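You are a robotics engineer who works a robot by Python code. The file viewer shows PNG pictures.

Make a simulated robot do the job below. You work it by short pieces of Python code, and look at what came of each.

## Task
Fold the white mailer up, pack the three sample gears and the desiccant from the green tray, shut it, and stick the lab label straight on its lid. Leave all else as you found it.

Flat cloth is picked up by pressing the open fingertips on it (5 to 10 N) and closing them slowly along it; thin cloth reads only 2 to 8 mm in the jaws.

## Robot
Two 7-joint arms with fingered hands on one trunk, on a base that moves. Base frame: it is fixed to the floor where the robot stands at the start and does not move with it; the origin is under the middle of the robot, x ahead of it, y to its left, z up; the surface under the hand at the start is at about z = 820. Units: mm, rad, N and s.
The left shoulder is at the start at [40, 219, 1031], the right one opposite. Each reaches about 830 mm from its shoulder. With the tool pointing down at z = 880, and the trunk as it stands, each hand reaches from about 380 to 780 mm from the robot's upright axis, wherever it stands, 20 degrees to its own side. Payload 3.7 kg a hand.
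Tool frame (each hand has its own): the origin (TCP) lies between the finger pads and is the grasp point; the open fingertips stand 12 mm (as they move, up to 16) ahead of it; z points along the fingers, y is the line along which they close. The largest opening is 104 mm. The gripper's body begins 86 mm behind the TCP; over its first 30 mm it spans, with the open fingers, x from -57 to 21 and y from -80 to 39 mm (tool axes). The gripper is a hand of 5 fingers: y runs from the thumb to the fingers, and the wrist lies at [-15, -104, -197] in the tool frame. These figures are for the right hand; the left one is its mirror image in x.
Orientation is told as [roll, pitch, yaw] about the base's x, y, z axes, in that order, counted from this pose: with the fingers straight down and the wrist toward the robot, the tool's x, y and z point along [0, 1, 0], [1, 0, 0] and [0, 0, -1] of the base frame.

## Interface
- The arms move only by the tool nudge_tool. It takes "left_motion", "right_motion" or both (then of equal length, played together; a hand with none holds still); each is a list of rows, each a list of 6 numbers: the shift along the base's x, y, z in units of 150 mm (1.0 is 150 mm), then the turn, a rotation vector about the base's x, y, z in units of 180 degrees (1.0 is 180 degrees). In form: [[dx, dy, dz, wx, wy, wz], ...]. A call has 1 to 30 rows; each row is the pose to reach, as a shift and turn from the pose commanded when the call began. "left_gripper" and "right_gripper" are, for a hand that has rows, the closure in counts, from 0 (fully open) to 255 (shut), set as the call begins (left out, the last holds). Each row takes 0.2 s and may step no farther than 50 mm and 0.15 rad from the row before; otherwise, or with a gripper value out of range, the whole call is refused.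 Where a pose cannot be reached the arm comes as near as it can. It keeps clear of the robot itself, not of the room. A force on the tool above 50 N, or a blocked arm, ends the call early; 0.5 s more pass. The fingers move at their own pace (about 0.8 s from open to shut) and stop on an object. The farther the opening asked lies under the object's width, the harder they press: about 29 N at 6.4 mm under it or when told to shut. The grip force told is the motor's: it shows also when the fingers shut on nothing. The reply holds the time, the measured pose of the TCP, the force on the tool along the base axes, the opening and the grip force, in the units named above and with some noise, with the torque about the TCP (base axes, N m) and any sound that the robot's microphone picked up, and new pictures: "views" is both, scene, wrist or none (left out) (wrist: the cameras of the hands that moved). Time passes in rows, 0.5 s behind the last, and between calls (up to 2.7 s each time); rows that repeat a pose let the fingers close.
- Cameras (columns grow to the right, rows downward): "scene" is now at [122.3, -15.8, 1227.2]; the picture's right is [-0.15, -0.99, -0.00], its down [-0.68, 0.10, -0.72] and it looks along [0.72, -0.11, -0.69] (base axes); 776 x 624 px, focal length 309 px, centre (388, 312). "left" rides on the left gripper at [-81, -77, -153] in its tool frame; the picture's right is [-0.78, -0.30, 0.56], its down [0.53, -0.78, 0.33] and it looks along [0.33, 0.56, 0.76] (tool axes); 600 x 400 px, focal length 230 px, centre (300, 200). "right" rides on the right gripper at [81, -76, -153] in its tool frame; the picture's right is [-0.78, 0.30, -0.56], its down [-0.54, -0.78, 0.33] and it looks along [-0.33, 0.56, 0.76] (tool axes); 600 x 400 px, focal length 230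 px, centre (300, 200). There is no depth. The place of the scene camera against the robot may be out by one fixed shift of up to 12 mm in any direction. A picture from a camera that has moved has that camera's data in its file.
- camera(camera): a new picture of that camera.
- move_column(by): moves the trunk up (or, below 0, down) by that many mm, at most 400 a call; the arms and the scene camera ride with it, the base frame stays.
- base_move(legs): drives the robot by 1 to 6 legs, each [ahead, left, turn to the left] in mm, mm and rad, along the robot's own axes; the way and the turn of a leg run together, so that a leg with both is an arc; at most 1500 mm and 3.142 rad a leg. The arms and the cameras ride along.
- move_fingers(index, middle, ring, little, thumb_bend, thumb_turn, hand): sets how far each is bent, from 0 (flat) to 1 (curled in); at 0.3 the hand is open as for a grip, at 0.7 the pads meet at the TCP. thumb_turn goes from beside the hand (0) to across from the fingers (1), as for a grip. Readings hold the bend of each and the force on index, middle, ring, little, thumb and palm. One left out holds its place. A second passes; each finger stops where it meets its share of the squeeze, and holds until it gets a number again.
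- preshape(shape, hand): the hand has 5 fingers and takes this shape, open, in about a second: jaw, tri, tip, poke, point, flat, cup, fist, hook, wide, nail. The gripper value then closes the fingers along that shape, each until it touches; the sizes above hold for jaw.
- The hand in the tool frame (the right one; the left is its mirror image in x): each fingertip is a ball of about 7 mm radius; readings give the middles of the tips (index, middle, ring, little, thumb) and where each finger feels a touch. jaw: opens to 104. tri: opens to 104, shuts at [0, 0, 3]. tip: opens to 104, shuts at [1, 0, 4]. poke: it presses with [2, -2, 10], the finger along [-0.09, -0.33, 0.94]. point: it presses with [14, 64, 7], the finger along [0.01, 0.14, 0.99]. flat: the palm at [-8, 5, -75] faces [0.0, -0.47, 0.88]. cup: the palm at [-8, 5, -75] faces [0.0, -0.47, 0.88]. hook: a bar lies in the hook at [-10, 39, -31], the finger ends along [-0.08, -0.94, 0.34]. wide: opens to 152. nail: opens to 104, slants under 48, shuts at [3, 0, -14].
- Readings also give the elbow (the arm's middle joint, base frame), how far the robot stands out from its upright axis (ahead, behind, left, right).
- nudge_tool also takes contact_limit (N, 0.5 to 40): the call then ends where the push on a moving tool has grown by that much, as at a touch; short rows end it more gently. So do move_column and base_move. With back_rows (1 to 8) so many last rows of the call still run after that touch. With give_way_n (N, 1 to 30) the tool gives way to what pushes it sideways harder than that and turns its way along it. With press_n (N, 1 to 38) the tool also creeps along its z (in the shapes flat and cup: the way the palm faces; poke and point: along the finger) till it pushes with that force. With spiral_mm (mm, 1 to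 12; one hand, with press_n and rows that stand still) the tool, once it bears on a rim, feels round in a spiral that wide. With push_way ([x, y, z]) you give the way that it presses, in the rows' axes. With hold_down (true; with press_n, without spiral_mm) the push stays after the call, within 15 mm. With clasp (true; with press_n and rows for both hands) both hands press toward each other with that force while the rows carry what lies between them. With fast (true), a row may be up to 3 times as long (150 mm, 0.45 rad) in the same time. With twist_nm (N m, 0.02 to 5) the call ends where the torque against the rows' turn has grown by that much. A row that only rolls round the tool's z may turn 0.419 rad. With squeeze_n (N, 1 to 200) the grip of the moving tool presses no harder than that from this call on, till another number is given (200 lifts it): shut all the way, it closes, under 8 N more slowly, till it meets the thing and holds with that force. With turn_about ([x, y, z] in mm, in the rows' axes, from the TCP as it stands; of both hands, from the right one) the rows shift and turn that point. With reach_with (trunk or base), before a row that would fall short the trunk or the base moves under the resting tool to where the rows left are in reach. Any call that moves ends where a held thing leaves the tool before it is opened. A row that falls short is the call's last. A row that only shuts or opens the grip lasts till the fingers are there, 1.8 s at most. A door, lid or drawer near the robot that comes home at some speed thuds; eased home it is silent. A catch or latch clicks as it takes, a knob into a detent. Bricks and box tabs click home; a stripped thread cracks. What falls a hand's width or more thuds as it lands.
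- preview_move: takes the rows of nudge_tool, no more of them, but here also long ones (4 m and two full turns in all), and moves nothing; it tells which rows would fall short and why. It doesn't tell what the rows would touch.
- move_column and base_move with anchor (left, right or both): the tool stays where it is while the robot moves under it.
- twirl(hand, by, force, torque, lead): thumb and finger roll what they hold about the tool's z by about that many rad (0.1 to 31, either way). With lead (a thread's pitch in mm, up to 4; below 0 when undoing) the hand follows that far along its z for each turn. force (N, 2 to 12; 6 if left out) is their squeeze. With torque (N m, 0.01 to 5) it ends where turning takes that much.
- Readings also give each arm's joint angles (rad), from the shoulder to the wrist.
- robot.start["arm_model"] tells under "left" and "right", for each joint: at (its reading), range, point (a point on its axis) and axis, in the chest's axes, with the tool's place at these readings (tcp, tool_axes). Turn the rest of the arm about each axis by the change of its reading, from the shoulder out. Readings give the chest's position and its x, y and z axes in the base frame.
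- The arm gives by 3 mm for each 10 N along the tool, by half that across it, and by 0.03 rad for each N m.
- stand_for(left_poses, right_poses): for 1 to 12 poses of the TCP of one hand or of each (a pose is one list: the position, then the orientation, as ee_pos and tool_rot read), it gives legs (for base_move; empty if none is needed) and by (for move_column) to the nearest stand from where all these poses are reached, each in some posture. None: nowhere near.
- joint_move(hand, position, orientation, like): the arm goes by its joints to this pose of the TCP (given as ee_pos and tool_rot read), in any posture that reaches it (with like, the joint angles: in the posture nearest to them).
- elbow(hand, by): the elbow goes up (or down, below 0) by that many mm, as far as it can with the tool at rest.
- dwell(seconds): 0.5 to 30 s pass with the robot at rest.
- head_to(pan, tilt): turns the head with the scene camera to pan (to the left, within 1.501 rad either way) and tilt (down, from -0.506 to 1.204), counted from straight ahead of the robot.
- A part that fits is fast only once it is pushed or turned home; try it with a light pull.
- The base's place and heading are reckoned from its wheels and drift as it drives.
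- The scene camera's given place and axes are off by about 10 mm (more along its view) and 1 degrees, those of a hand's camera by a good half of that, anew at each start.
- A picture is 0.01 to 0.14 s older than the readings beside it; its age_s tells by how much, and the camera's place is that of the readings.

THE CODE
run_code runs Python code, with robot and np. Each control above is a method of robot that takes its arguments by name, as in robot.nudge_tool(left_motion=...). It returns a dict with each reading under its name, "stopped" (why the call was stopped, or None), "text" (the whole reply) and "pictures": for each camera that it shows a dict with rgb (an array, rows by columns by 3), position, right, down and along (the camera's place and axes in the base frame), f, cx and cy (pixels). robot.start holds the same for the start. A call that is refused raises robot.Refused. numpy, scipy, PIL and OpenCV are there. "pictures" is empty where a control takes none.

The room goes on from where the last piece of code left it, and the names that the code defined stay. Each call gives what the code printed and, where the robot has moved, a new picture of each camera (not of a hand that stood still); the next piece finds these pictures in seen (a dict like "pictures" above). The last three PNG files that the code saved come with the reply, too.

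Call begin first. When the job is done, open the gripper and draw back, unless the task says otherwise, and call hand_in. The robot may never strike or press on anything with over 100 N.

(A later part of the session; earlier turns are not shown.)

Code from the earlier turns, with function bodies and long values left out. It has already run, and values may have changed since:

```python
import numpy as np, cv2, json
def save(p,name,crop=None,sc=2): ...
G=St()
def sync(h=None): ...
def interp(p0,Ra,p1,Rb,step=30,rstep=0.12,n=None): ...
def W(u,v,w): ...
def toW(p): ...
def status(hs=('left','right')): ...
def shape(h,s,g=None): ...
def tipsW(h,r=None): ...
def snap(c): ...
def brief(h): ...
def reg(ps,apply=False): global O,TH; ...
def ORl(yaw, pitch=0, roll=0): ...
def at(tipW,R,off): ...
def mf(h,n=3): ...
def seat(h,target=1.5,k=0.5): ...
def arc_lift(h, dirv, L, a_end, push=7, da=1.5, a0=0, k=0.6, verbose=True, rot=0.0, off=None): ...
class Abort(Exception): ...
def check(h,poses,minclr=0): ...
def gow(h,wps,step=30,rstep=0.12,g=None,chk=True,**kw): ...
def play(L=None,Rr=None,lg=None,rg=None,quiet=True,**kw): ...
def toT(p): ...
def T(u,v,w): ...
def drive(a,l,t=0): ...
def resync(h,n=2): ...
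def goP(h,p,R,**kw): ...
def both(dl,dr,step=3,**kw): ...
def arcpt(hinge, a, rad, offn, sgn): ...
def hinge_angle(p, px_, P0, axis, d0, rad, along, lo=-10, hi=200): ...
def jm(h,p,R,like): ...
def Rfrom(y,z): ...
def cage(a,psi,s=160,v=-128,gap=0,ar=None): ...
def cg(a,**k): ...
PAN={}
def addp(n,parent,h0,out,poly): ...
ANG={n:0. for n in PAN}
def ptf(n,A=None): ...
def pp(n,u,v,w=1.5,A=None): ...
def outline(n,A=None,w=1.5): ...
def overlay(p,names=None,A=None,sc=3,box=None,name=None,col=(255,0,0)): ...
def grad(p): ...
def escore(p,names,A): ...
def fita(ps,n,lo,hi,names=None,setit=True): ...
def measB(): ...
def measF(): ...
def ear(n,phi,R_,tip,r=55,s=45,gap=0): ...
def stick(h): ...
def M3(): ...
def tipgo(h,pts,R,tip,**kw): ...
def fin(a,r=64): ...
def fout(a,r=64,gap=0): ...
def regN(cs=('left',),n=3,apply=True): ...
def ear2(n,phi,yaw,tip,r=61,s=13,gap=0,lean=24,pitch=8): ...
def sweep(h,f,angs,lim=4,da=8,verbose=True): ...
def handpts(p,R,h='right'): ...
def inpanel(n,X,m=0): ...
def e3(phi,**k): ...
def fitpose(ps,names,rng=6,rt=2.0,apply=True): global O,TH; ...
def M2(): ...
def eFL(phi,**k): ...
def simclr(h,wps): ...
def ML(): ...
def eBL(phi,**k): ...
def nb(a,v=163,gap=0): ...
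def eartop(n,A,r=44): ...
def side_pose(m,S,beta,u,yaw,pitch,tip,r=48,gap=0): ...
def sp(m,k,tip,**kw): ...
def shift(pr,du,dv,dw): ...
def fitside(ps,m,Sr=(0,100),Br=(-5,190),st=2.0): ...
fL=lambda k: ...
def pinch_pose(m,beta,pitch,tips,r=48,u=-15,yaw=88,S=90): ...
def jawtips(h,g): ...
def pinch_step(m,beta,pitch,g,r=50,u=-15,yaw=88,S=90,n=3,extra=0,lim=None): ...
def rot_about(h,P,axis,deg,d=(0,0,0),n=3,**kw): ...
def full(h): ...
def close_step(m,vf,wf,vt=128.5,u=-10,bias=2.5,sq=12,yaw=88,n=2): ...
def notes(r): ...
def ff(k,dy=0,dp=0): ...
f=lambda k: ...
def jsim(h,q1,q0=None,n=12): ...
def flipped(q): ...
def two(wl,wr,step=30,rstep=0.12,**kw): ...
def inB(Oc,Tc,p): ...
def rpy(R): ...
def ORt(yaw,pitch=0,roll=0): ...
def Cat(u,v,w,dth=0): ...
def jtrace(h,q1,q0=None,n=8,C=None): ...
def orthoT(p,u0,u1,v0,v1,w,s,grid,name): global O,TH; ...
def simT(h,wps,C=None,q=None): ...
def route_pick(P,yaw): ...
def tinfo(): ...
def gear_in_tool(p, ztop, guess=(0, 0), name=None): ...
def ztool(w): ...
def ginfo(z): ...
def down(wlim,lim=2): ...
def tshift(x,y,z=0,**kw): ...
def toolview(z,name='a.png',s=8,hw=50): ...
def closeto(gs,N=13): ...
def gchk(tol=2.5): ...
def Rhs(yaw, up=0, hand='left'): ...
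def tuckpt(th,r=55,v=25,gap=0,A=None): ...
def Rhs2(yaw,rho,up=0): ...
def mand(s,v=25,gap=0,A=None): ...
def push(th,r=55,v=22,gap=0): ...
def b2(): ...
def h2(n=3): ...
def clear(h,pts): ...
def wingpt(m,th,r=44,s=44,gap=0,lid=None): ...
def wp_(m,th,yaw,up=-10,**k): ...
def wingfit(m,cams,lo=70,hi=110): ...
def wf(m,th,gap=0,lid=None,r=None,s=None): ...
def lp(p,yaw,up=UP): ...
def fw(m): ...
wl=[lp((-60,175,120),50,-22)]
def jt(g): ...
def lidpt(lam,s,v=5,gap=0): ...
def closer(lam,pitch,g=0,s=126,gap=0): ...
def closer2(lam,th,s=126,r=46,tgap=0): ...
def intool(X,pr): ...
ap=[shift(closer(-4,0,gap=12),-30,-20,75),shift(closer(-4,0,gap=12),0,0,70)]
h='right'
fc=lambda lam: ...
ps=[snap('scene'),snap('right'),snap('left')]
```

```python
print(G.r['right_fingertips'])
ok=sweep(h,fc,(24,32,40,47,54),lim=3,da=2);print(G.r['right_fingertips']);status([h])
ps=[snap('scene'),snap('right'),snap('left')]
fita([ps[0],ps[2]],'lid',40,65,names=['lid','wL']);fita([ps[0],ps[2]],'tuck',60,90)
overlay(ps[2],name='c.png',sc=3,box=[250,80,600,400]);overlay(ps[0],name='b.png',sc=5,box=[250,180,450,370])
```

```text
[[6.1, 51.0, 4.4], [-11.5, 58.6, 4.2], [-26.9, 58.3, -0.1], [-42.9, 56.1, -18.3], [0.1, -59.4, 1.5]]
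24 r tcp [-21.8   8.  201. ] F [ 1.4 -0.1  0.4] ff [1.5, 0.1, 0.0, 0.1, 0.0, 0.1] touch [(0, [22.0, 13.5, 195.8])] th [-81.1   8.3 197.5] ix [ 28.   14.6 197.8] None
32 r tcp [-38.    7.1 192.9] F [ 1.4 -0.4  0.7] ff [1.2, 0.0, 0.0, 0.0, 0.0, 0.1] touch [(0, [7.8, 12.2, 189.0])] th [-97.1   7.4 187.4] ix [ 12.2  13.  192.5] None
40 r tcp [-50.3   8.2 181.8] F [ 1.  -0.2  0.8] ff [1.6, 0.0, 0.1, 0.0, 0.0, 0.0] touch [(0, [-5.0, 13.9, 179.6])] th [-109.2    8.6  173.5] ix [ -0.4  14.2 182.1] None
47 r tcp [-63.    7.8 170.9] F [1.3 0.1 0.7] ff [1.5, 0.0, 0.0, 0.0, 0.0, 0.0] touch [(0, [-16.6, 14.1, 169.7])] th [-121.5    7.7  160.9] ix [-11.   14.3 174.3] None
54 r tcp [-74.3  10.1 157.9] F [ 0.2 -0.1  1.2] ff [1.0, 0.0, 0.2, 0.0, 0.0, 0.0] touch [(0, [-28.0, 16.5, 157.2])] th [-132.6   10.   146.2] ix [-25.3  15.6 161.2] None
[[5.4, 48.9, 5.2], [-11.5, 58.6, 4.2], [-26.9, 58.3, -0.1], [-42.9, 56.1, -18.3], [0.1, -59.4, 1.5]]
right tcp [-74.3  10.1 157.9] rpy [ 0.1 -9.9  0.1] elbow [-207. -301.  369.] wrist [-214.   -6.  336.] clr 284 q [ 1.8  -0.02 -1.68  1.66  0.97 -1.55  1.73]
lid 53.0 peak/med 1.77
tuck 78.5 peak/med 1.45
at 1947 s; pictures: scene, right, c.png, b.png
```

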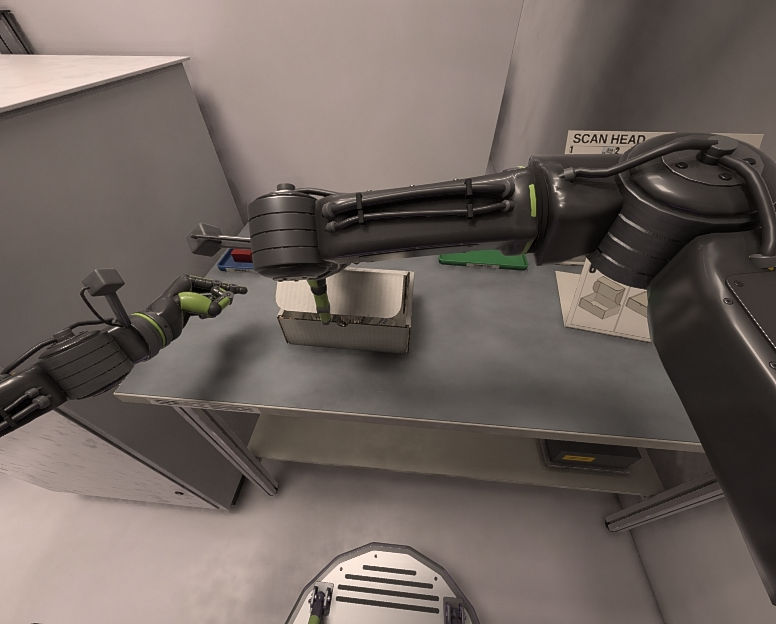

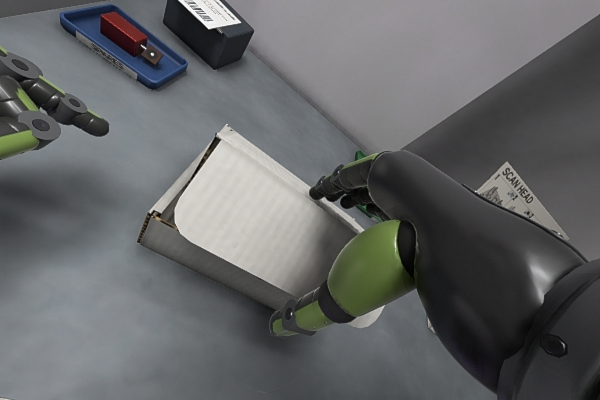

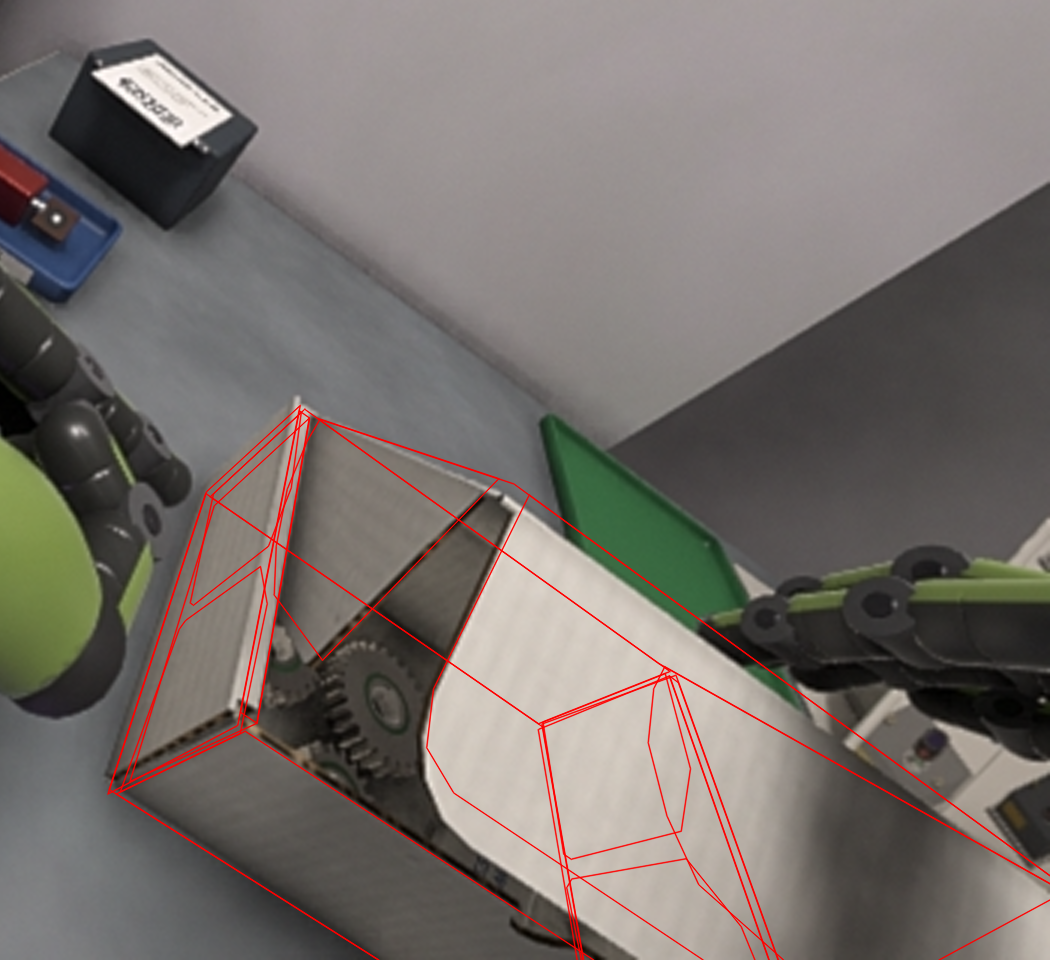

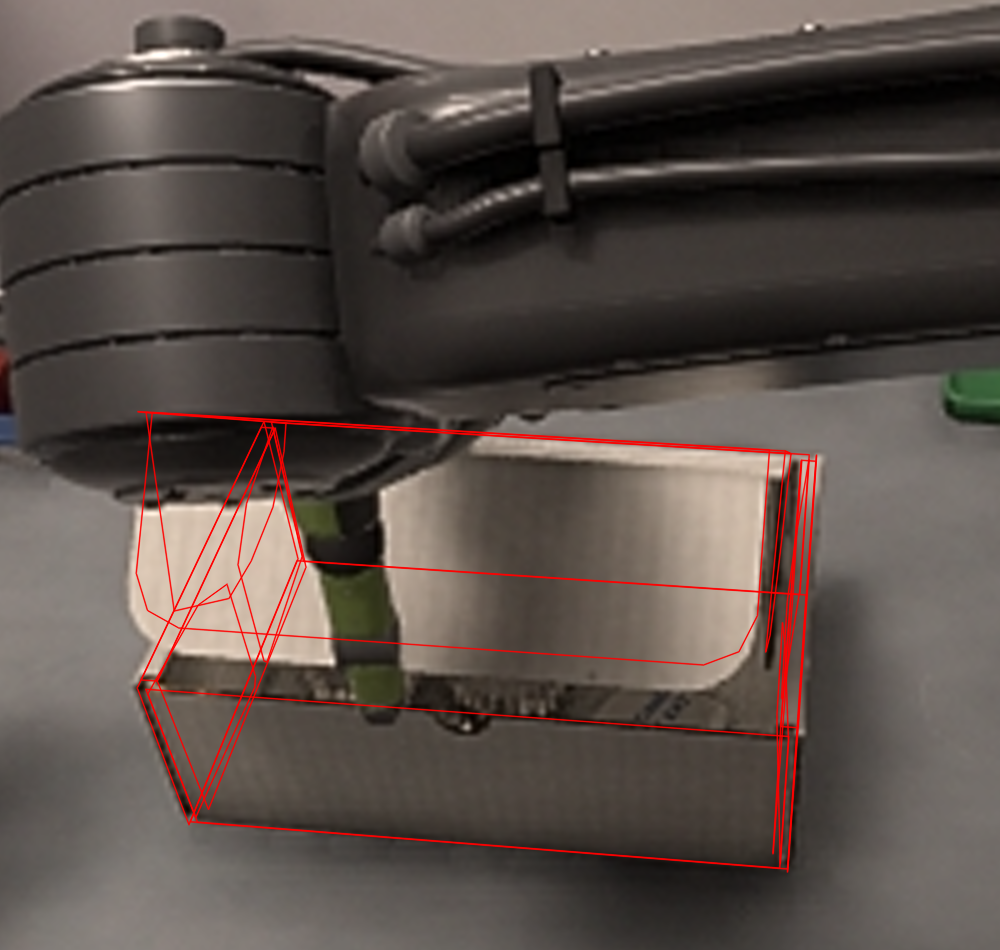

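```python
def lidfit(ps,lr,tr,st=0.5):
    best=(-1,)
    for l in np.arange(*lr,st):
        for t in np.arange(*tr,1.0):
            s=sum(escore(p,['tuck'],{**ANG,'lid':l,'tuck':t})+escore(p,['wL'],{**ANG,'lid':l}) for p in ps)
            if s>best[0]:best=(s,l,t)
    ANG['lid'],ANG['tuck']=best[1:];print('lid,tuck',best[1:])
lidfit(ps,(50,62),(66,85))
for g in (30,60,85,105):
    pr_=closer(55,-11,g);play(Rr=interp(*G.cmd[h],*pr_,n=1),rg=g,squeeze_n=15);mf(h);print(g,end=' ');brief(h)
print(G.r['right_fingertips'])
ps=[snap('scene'),snap('right'),snap('left')];lidfit(ps,(50,62),(66,85))
overlay(ps[2],name='c.png',sc=3,box=[250,150,600,400]);overlay(ps[1],name='b.png',sc=3,box=[100,100,450,350])
```

```text
lid,tuck (np.float64(56.5), np.float64(68.0))
30 r tcp [-71.8   9.7 157. ] F [0.6 0.2 1. ] ff [0.0, 0.7, 0.1, 0.0, 0.0, 0.1] touch [(1, [-21.6, -2.1, 158.5])] th [-123.8    9.3  143.3] ix [-17.1  15.6 165. ] None
60 r tcp [-64.7   8.6 157.1] F [1.1 0.2 0.4] ff [0.6, 0.2, 0.0, 0.0, 0.1, 0.0] touch [(0, [-22.0, 15.3, 156.9])] th [-106.9    8.7  144.6] ix [-18.9  14.6 162. ] None
STOP stopped in row 3 (right hand): the held thing left the tool; the commanded pose is now the measured one
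85 r tcp [-60.3   8.5 160. ] F [ 0.9 -0.3  0.5] ff [0.4, 0.4, 0.0, 0.0, 0.0, 0.0] touch [(0, [-22.8, 14.2, 159.3]), (1, [-22.7, -2.0, 160.1])] th [-102.     8.5  148.9] ix [-18.4  15.1 164.2] stopped in row 3 (right hand): the held thing left the tool; the comma
105 r tcp [-54.9   7.7 157.6] F [ 0.8 -0.2  1.1] ff [0.7, 0.0, 0.5, 0.0, 0.3, 0.1] touch [(0, [-26.5, 13.5, 154.3]), (2, [-31.0, -19.2, 157.1])] th [-84.    8.3 148.5] ix [-23.7  13.8 160. ] None
[[6.1, 31.1, 3.7], [-11.0, 31.8, 3.9], [-27.8, 28.0, -0.3], [-43.2, 27.8, -11.3], [0.6, -30.3, 3.3]]
lid,tuck (np.float64(56.5), np.float64(71.0))
at 1956 s; pictures: scene, right, c.png, b.png
```

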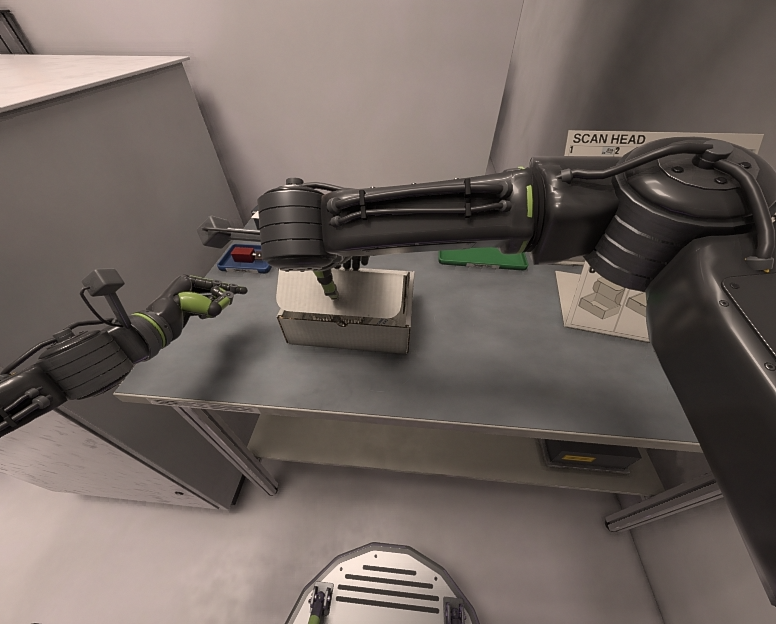

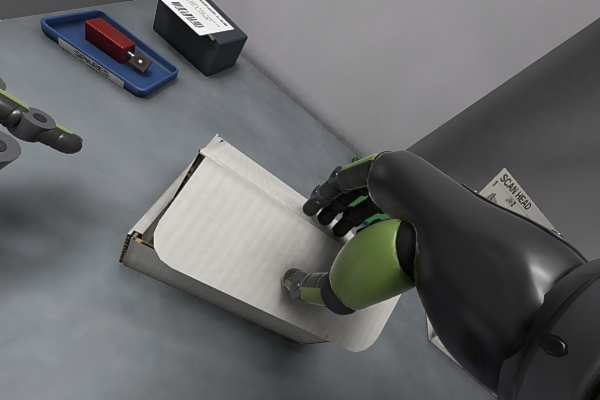

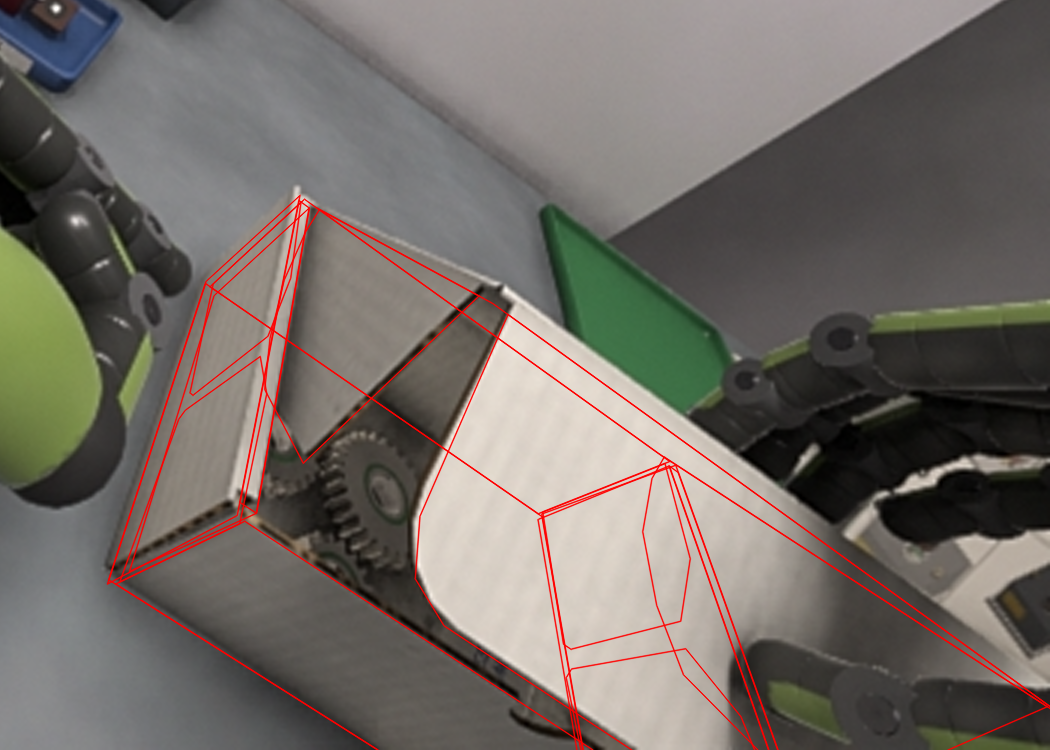

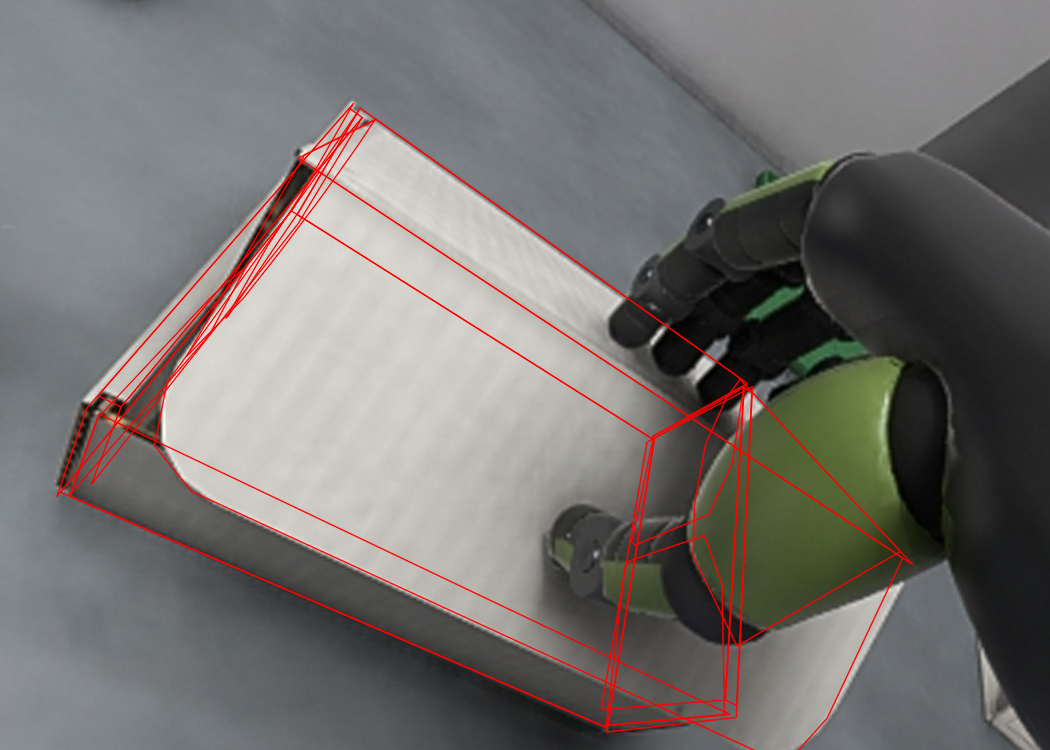

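```python
ps=[snap('left'),snap('scene'),snap('right')]
overlay(ps[0],['lid','tuck','wL','F','SL'],sc=3,name='a.png')
overlay(ps[1],['lid','tuck','wL','F','SL'],sc=4,name='b.png')
save(ps[2],'c.png',sc=2)
status();print(brief)
for th in (75,85,95,102):
    pr_,g,pitch=closer2(56,th);print(th,toW(pr_[0]).round(1),g,round(pitch,1))
```

```text
left tcp [-60.1 180.5 120.2] rpy [-67.9  -0.3  39.9] elbow [-508.  412.  204.] wrist [-263.  259.  182.] clr 97 q [-0.09  1.29 -0.19  2.18  0.15 -0.5   2.44]
right tcp [-54.9   7.7 157.6] rpy [  0.1 -11.2   0. ] elbow [-205. -302.  366.] wrist [-197.   -7.  334.] clr 282 q [ 1.79 -0.01 -1.69  1.61  0.94 -1.51  1.69]
<function brief at 0x7f338ddcd4e0>
75 [-52.    8.  154.9] 126 -15.0
85 [-50.3   8.  151.4] 131 -21.8
95 [-47.8   8.  148.3] 138 -28.9
102 [-45.8   8.  146.4] 143 -34.0
at 1956 s; pictures: a.png, b.png, c.png
```

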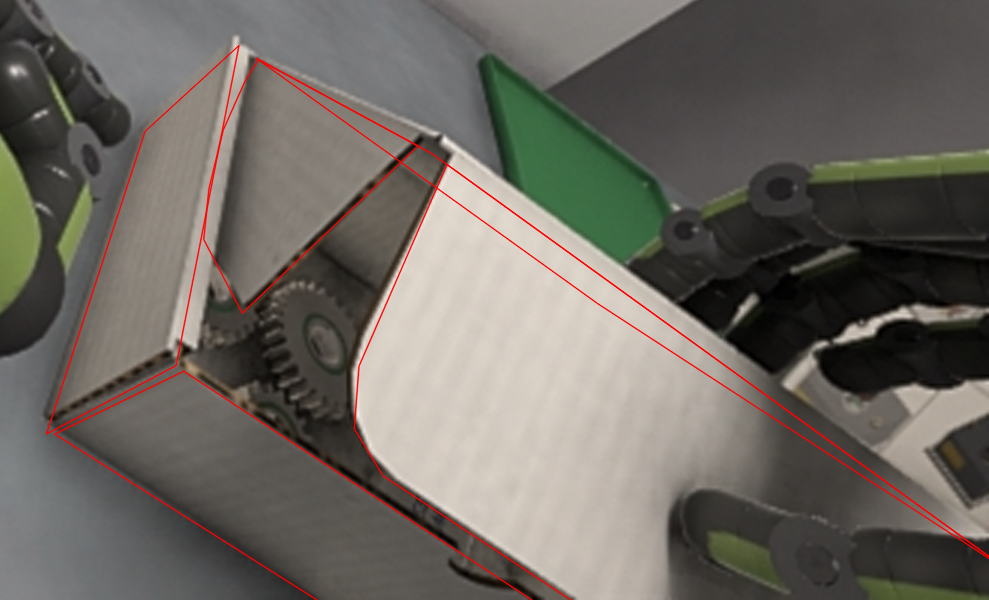

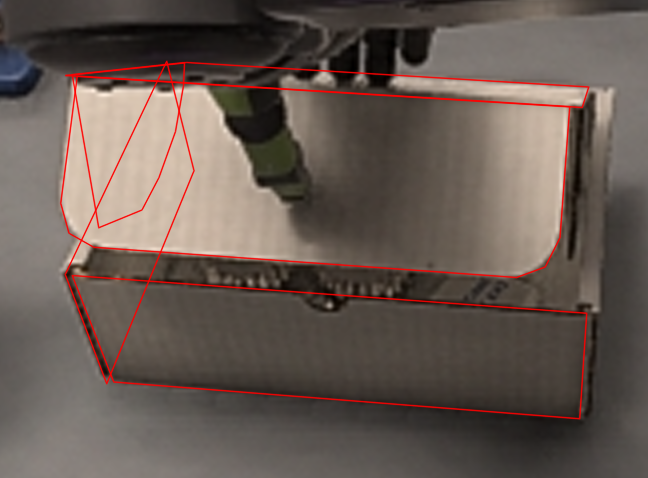

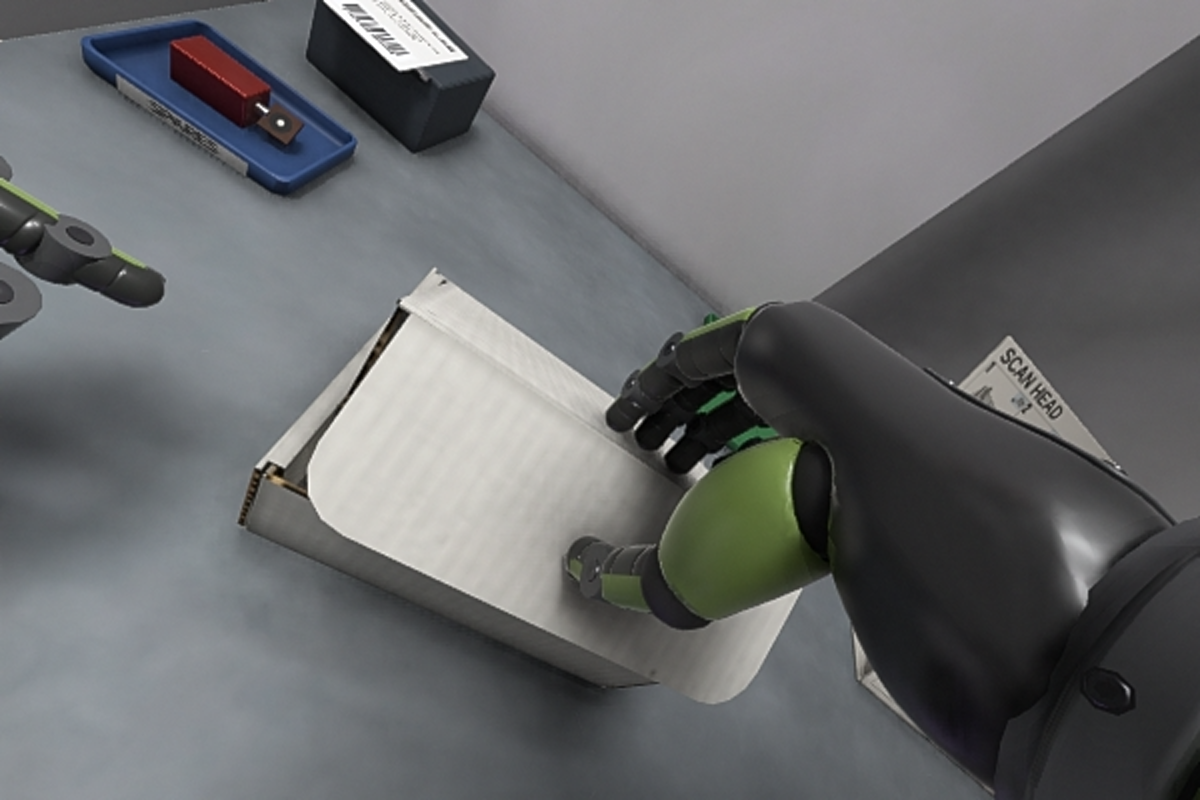

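```python
def cl(lam,th,n=4,**kw):
    pr_,g,pitch=closer2(lam,th,**kw)
    r=play(Rr=interp(*G.cmd['right'],*pr_,n=n),rg=g,squeeze_n=15)
    print(lam,th,'g',g,'pitch',round(pitch,1),'stop',r['stopped']);brief()
    return r
cl(56,78)
cl(56,88)
ps=[snap('left'),snap('scene')]
lidfit(ps,(50,62),(72,100))
overlay(ps[0],['lid','tuck','wL','F','SL'],sc=3,name='a.png')
overlay(ps[1],['lid','tuck','wL','F','SL'],sc=4,name='b.png')
status(('right',))
```

```text
56 78 g 127 pitch -17.0 stop None
Traceback (most recent call last):
  File "code203", line 6, in <module>
    cl(56,78)
    ~~^^^^^^^
  File "code203", line 4, in cl
    print(lam,th,'g',g,'pitch',round(pitch,1),'stop',r['stopped']);brief()
                                                                   ~~~~~^^
TypeError: brief() missing 1 required positional argument: 'h'
at 1958 s; pictures: scene, right
```

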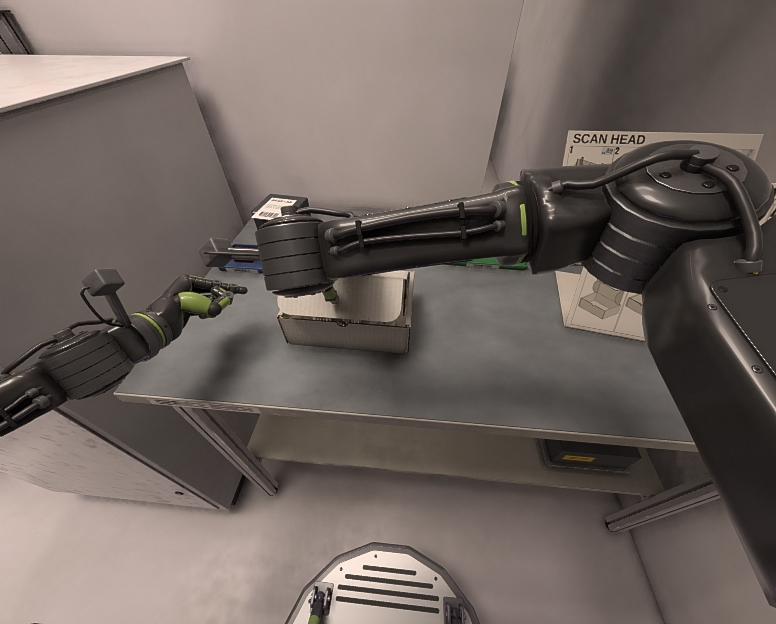

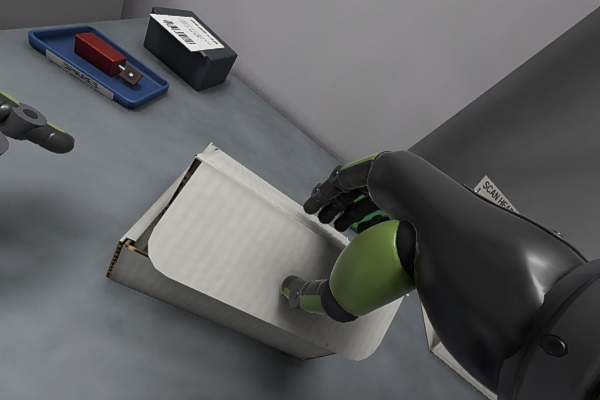

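```python
def cl(lam,th,n=4,**kw):
    pr_,g,pitch=closer2(lam,th,**kw)
    r=play(Rr=interp(*G.cmd['right'],*pr_,n=n),rg=g,squeeze_n=15)
    print(lam,th,'g',g,'pitch',round(pitch,1),'stop',r['stopped']);brief('right')
    return r
cl(56,88)
ps=[snap('left'),snap('scene')]
lidfit(ps,(50,62),(72,100))
overlay(ps[0],['lid','tuck','wL','F','SL'],sc=3,name='a.png')
overlay(ps[1],['lid','tuck','wL','F','SL'],sc=4,name='b.png')
status(('right',))
```

```text
56 88 g 133 pitch -23.9 stop None
r tcp [-49.2   9.2 150.7] F [-1.8  0.4  1.2] ff [0.1, 0.1, 0.0, 0.0, 2.2, 0.1] touch [(4, [-75.7, 9.4, 128.9])] th [-81.    9.6 133.5] ix [-18.4  15.1 160.7] None
lid,tuck (np.float64(61.5), np.float64(88.0))
right tcp [-49.2   9.2 150.7] rpy [  0.3 -24.1   0. ] elbow [-199. -298.  334.] wrist [-226.   -7.  290.] clr 238 q [ 1.7  -0.03 -1.72  1.71  0.64 -1.62  1.79]
at 1959 s; pictures: scene, right, a.png, b.png
```

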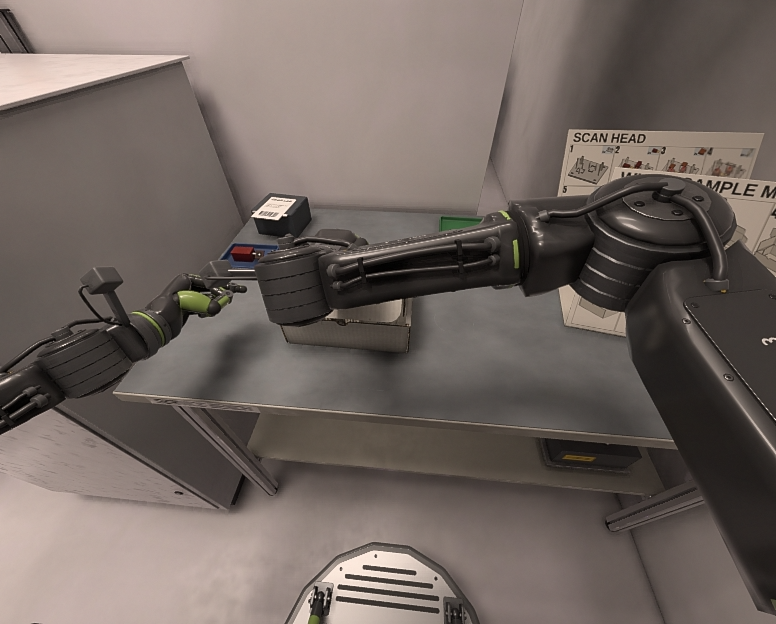

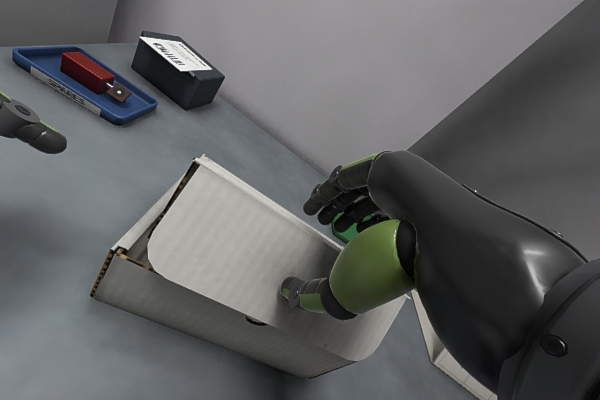

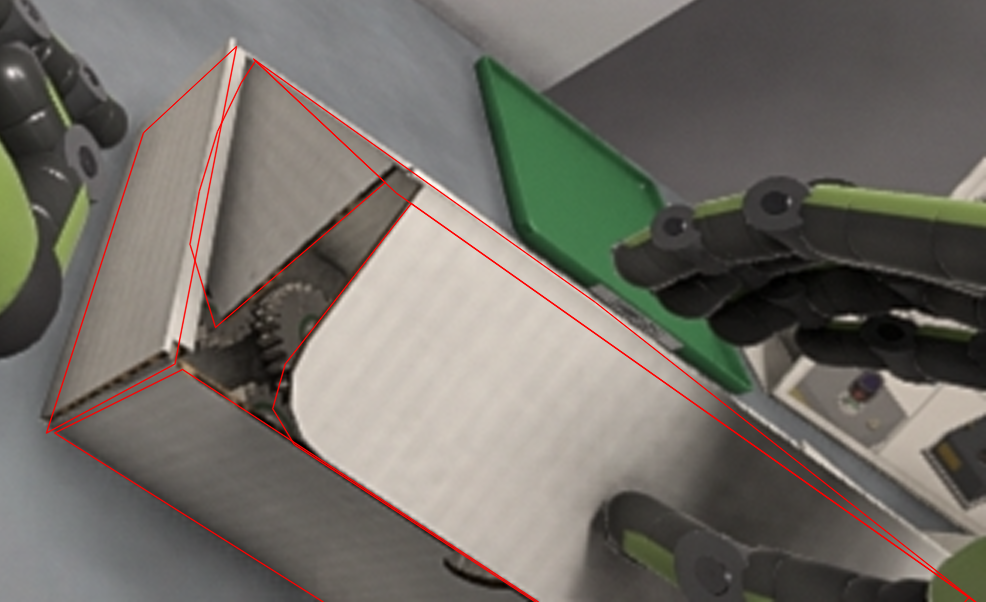

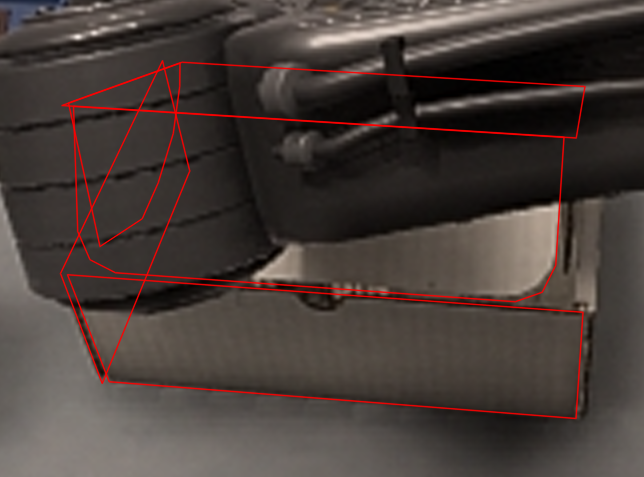

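```python
print(PAN['tuck'],PAN['F'],PAN['lid'])
for lam in (58,59,60,61,62,63,64):
    print(lam,[ (th,toW(pp('tuck',303.5+70,0,0,{**ANG,'lid':lam,'tuck':th}))[[0,2]].round(1).tolist()) for th in (84,88,92,96,100,104)])
ps=[snap('left'),snap('right')]
for lam,th,nm in ((60,88,'a.png'),(61,90,'b.png')):
    overlay(ps[0],['lid','tuck','wL','F'],A={**ANG,'lid':lam,'tuck':th},sc=4,name=nm,box=(180,60,470,300))
overlay(ps[1],['lid','tuck','wL','F','SL'],A={**ANG,'lid':60,'tuck':88},sc=3,name='c.png')
```

```text
{'parent': 'lid', 'h0': array([303.5,   0. ]), 'out': array([1., 0.]), 'poly': array([[ 303.5, -102. ],
       [ 357. , -102. ],
       [ 369. ,  -97. ],
       [ 374. ,  -86. ],
       [ 374. ,   86. ],
       [ 369. ,   97. ],
       [ 357. ,  102. ],
       [ 303.5,  102. ]])} {'parent': 'base', 'h0': array([-76.5,   0. ]), 'out': array([-1.,  0.]), 'poly': array([[ -76.5, -114.5],
       [-154.5, -114.5],
       [-154.5,  114.5],
       [ -76.5,  114.5]])} {'parent': 'B', 'h0': array([154.5,   0. ]), 'out': array([1., 0.]), 'poly': array([[ 154.5, -107. ],
       [ 303.5, -107. ],
       [ 303.5,  107. ],
       [ 154.5,  107. ]])}
58 [(84, [-547.0, -711.3]), (88, [-543.2, -714.4]), (92, [-539.2, -717.2]), (96, [-535.0, -719.7]), (100, [-530.7, -721.9]), (104, [-526.2, -723.8])]
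59 [(84, [-547.5, -714.3]), (88, [-543.6, -717.3]), (92, [-539.6, -720.0]), (96, [-535.4, -722.4]), (100, [-531.0, -724.6]), (104, [-526.5, -726.4])]
60 [(84, [-547.9, -717.3]), (88, [-544.0, -720.2]), (92, [-539.9, -722.9]), (96, [-535.6, -725.2]), (100, [-531.2, -727.3]), (104, [-526.7, -729.0])]
61 [(84, [-548.3, -720.3]), (88, [-544.3, -723.1]), (92, [-540.2, -725.7]), (96, [-535.9, -728.0]), (100, [-531.4, -729.9]), (104, [-526.9, -731.6])]
62 [(84, [-548.6, -723.3]), (88, [-544.6, -726.1]), (92, [-540.4, -728.6]), (96, [-536.1, -730.8]), (100, [-531.6, -732.6]), (104, [-527.0, -734.2])]
63 [(84, [-548.9, -726.3]), (88, [-544.8, -729.0]), (92, [-540.6, -731.4]), (96, [-536.2, -733.5]), (100, [-531.7, -735.3]), (104, [-527.1, -736.8])]
64 [(84, [-549.1, -729.3]), (88, [-545.0, -731.9]), (92, [-540.7, -734.3]), (96, [-536.3, -736.3]), (100, [-531.8, -738.0]), (104, [-527.1, -739.4])]
at 1959 s; pictures: a.png, b.png, c.png
```

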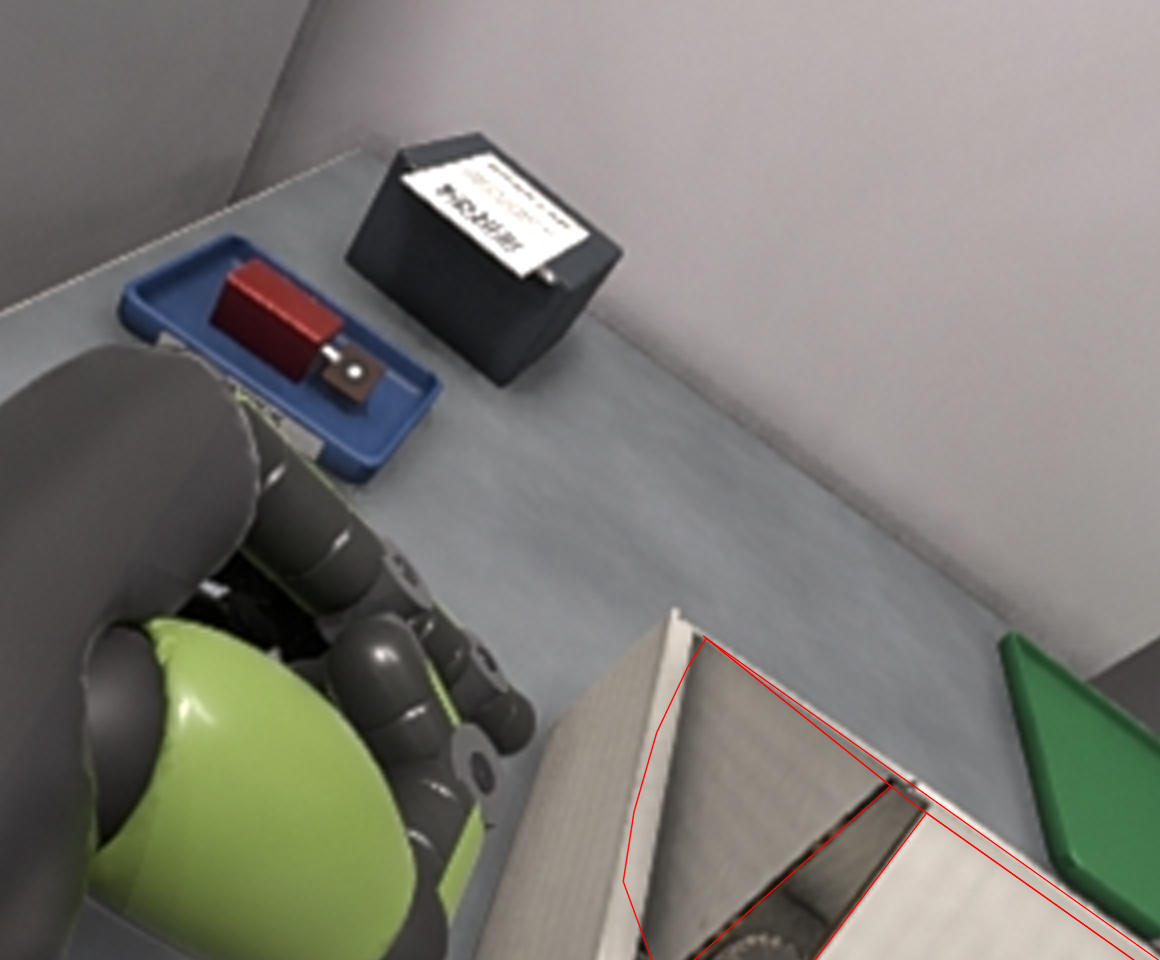

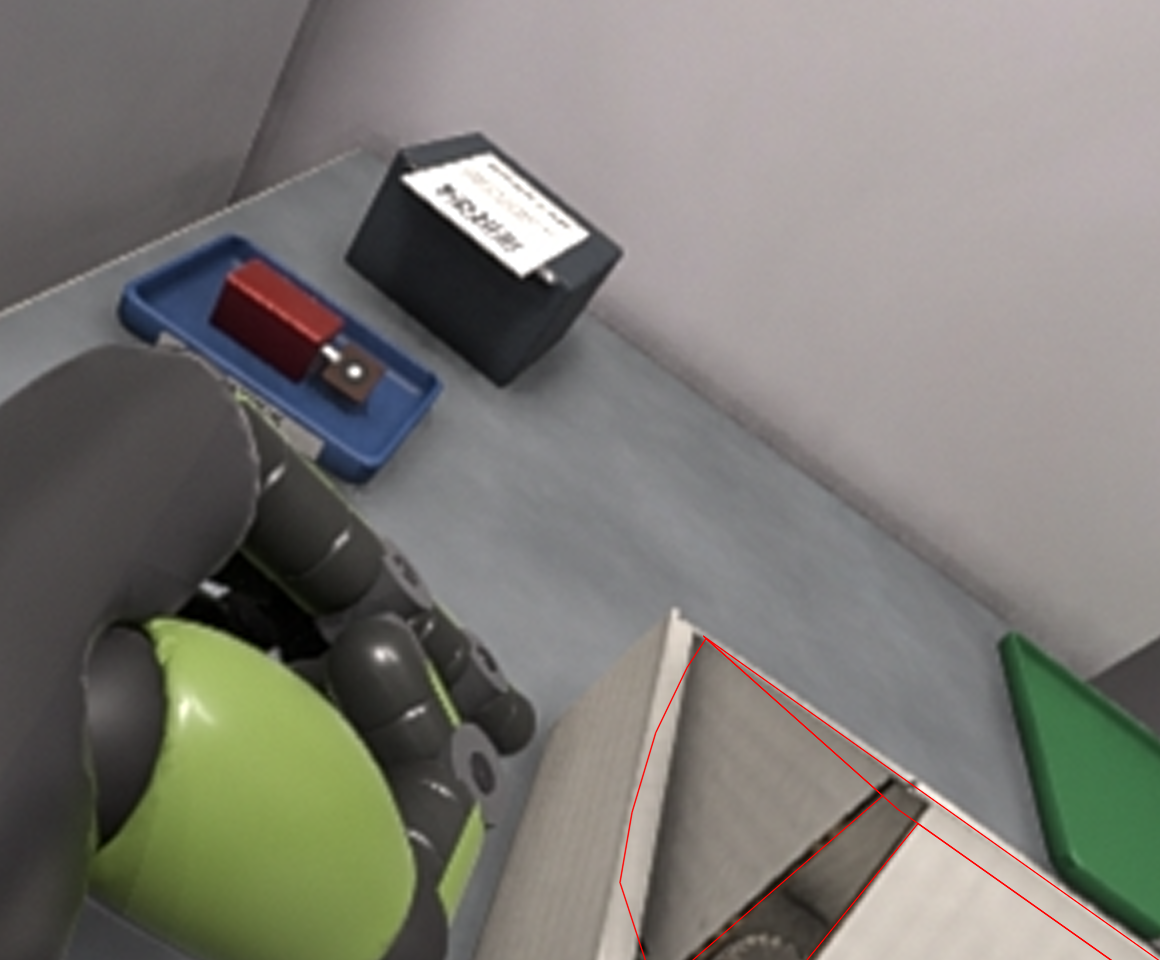

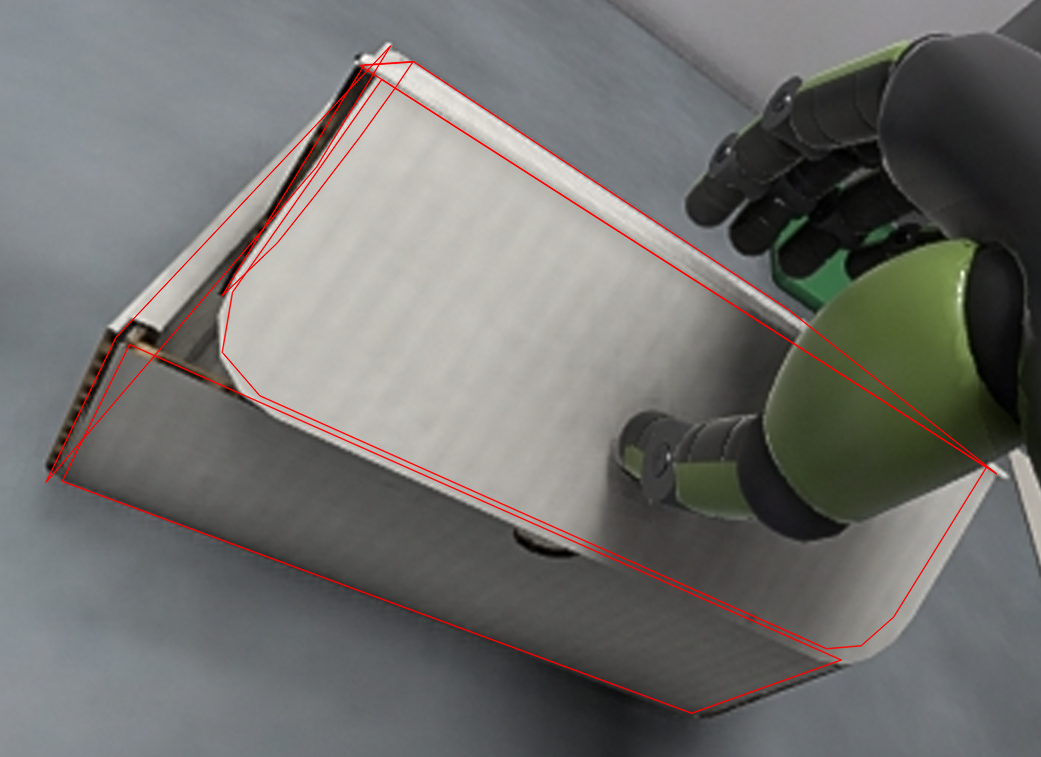

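```python
for lam in (58,60,62,64,66,68):
    print(lam,[ (th,pp('tuck',303.5+70.5,0,0,{**ANG,'lid':lam,'tuck':th})[[0,2]].round(1).tolist()) for th in (84,88,92,96,100,104)])
ANG['lid']=60;ANG['tuck']=87
Rt,tt=ptf('tuck',ANG);print('thumb in tuck',(Rt.T@(tipsW('right')[4]-tt)-[303.5,0,0]).round(1))
Rt,tt=ptf('lid',ANG);print('fingers in lid',((tipsW('right')[:4]-tt)@Rt-[154.5,0,0]).round(1))
for th in (87,95,102):
    pr_,g,pitch=closer2(59.5,th,r=38);print(th,toW(pr_[0]).round(1),g,round(pitch,1),toW(pr_[0]+pr_[1]@jt(g)[1]).round(1))
```

```text
58 [(84, [-91.7, 108.3]), (88, [-87.9, 105.2]), (92, [-83.8, 102.4]), (96, [-79.6, 99.9]), (100, [-75.2, 97.7]), (104, [-70.7, 95.8])]
60 [(84, [-92.6, 102.3]), (88, [-88.7, 99.4]), (92, [-84.5, 96.7]), (96, [-80.2, 94.3]), (100, [-75.7, 92.3]), (104, [-71.1, 90.5])]
62 [(84, [-93.3, 96.3]), (88, [-89.3, 93.5]), (92, [-85.0, 91.0]), (96, [-80.6, 88.8]), (100, [-76.1, 86.9]), (104, [-71.4, 85.3])]
64 [(84, [-93.8, 90.3]), (88, [-89.6, 87.7]), (92, [-85.3, 85.3]), (96, [-80.9, 83.2]), (100, [-76.3, 81.5]), (104, [-71.5, 80.1])]
66 [(84, [-94.1, 84.3]), (88, [-89.8, 81.8]), (92, [-85.4, 79.6]), (96, [-80.9, 77.7]), (100, [-76.2, 76.1]), (104, [-71.5, 74.8])]
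68 [(84, [-94.1, 78.3]), (88, [-89.8, 75.9]), (92, [-85.3, 73.8]), (96, [-80.7, 72.1]), (100, [-76.0, 70.7]), (104, [-71.2, 69.6])]
thumb in tuck [ 38.1   9.6 -11.7]
fingers in lid [[125.1  15.1 -17.1]
 [125.2  -1.3 -15.9]
 [128.2 -17.5 -18.8]
 [136.8 -32.7 -27.7]]
87 [-51.4   8.  146.1] 149 -22.9 [-76.8   8.  132.6]
95 [-49.8   8.  144.1] 154 -28.2 [-72.9   8.  128.8]
102 [-48.1   8.  142.6] 159 -32.8 [-69.   8. 126.]
at 1959 s; pictures: none, as the robot has not moved
```

```python
cl(59.5,92,r=38)
cl(59.5,100,r=38)
ps=[snap('left'),snap('right')]
lidfit(ps,(55,66),(85,110))
overlay(ps[0],['lid','tuck','wL','F','SL'],sc=3,name='a.png')
overlay(ps[1],['lid','tuck','wL','F','SL'],sc=3,name='b.png')
status(('right',))
```

```text
59.5 92 g 152 pitch -26.2 stop None
r tcp [-49.3   9.2 144.7] F [-2.9 -0.4  1.6] ff [0.0, 0.0, 0.1, 0.1, 2.7, 0.0] touch [(4, [-69.3, 8.7, 125.5])] th [-75.3   8.6 128.9] ix [-22.5  15.4 153.8] None
59.5 100 g 157 pitch -31.5 stop None
r tcp [-49.2   8.6 143.1] F [-2.4  1.   1.9] ff [0.0, 0.0, 0.0, 0.1, 3.7, 0.1] touch [(4, [-67.8, 8.5, 122.7])] th [-73.7   8.1 125.1] ix [-23.6  15.2 153.5] None
lid,tuck (np.float64(61.5), np.float64(101.0))
right tcp [-49.2   8.6 143.1] rpy [  0.1 -31.3   0. ] elbow [-200. -295.  310.] wrist [-242.   -5.  258.] clr 208 q [ 1.63 -0.04 -1.74  1.75  0.44 -1.7   1.82]
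at 1962 s; pictures: scene, right, a.png, b.png
```

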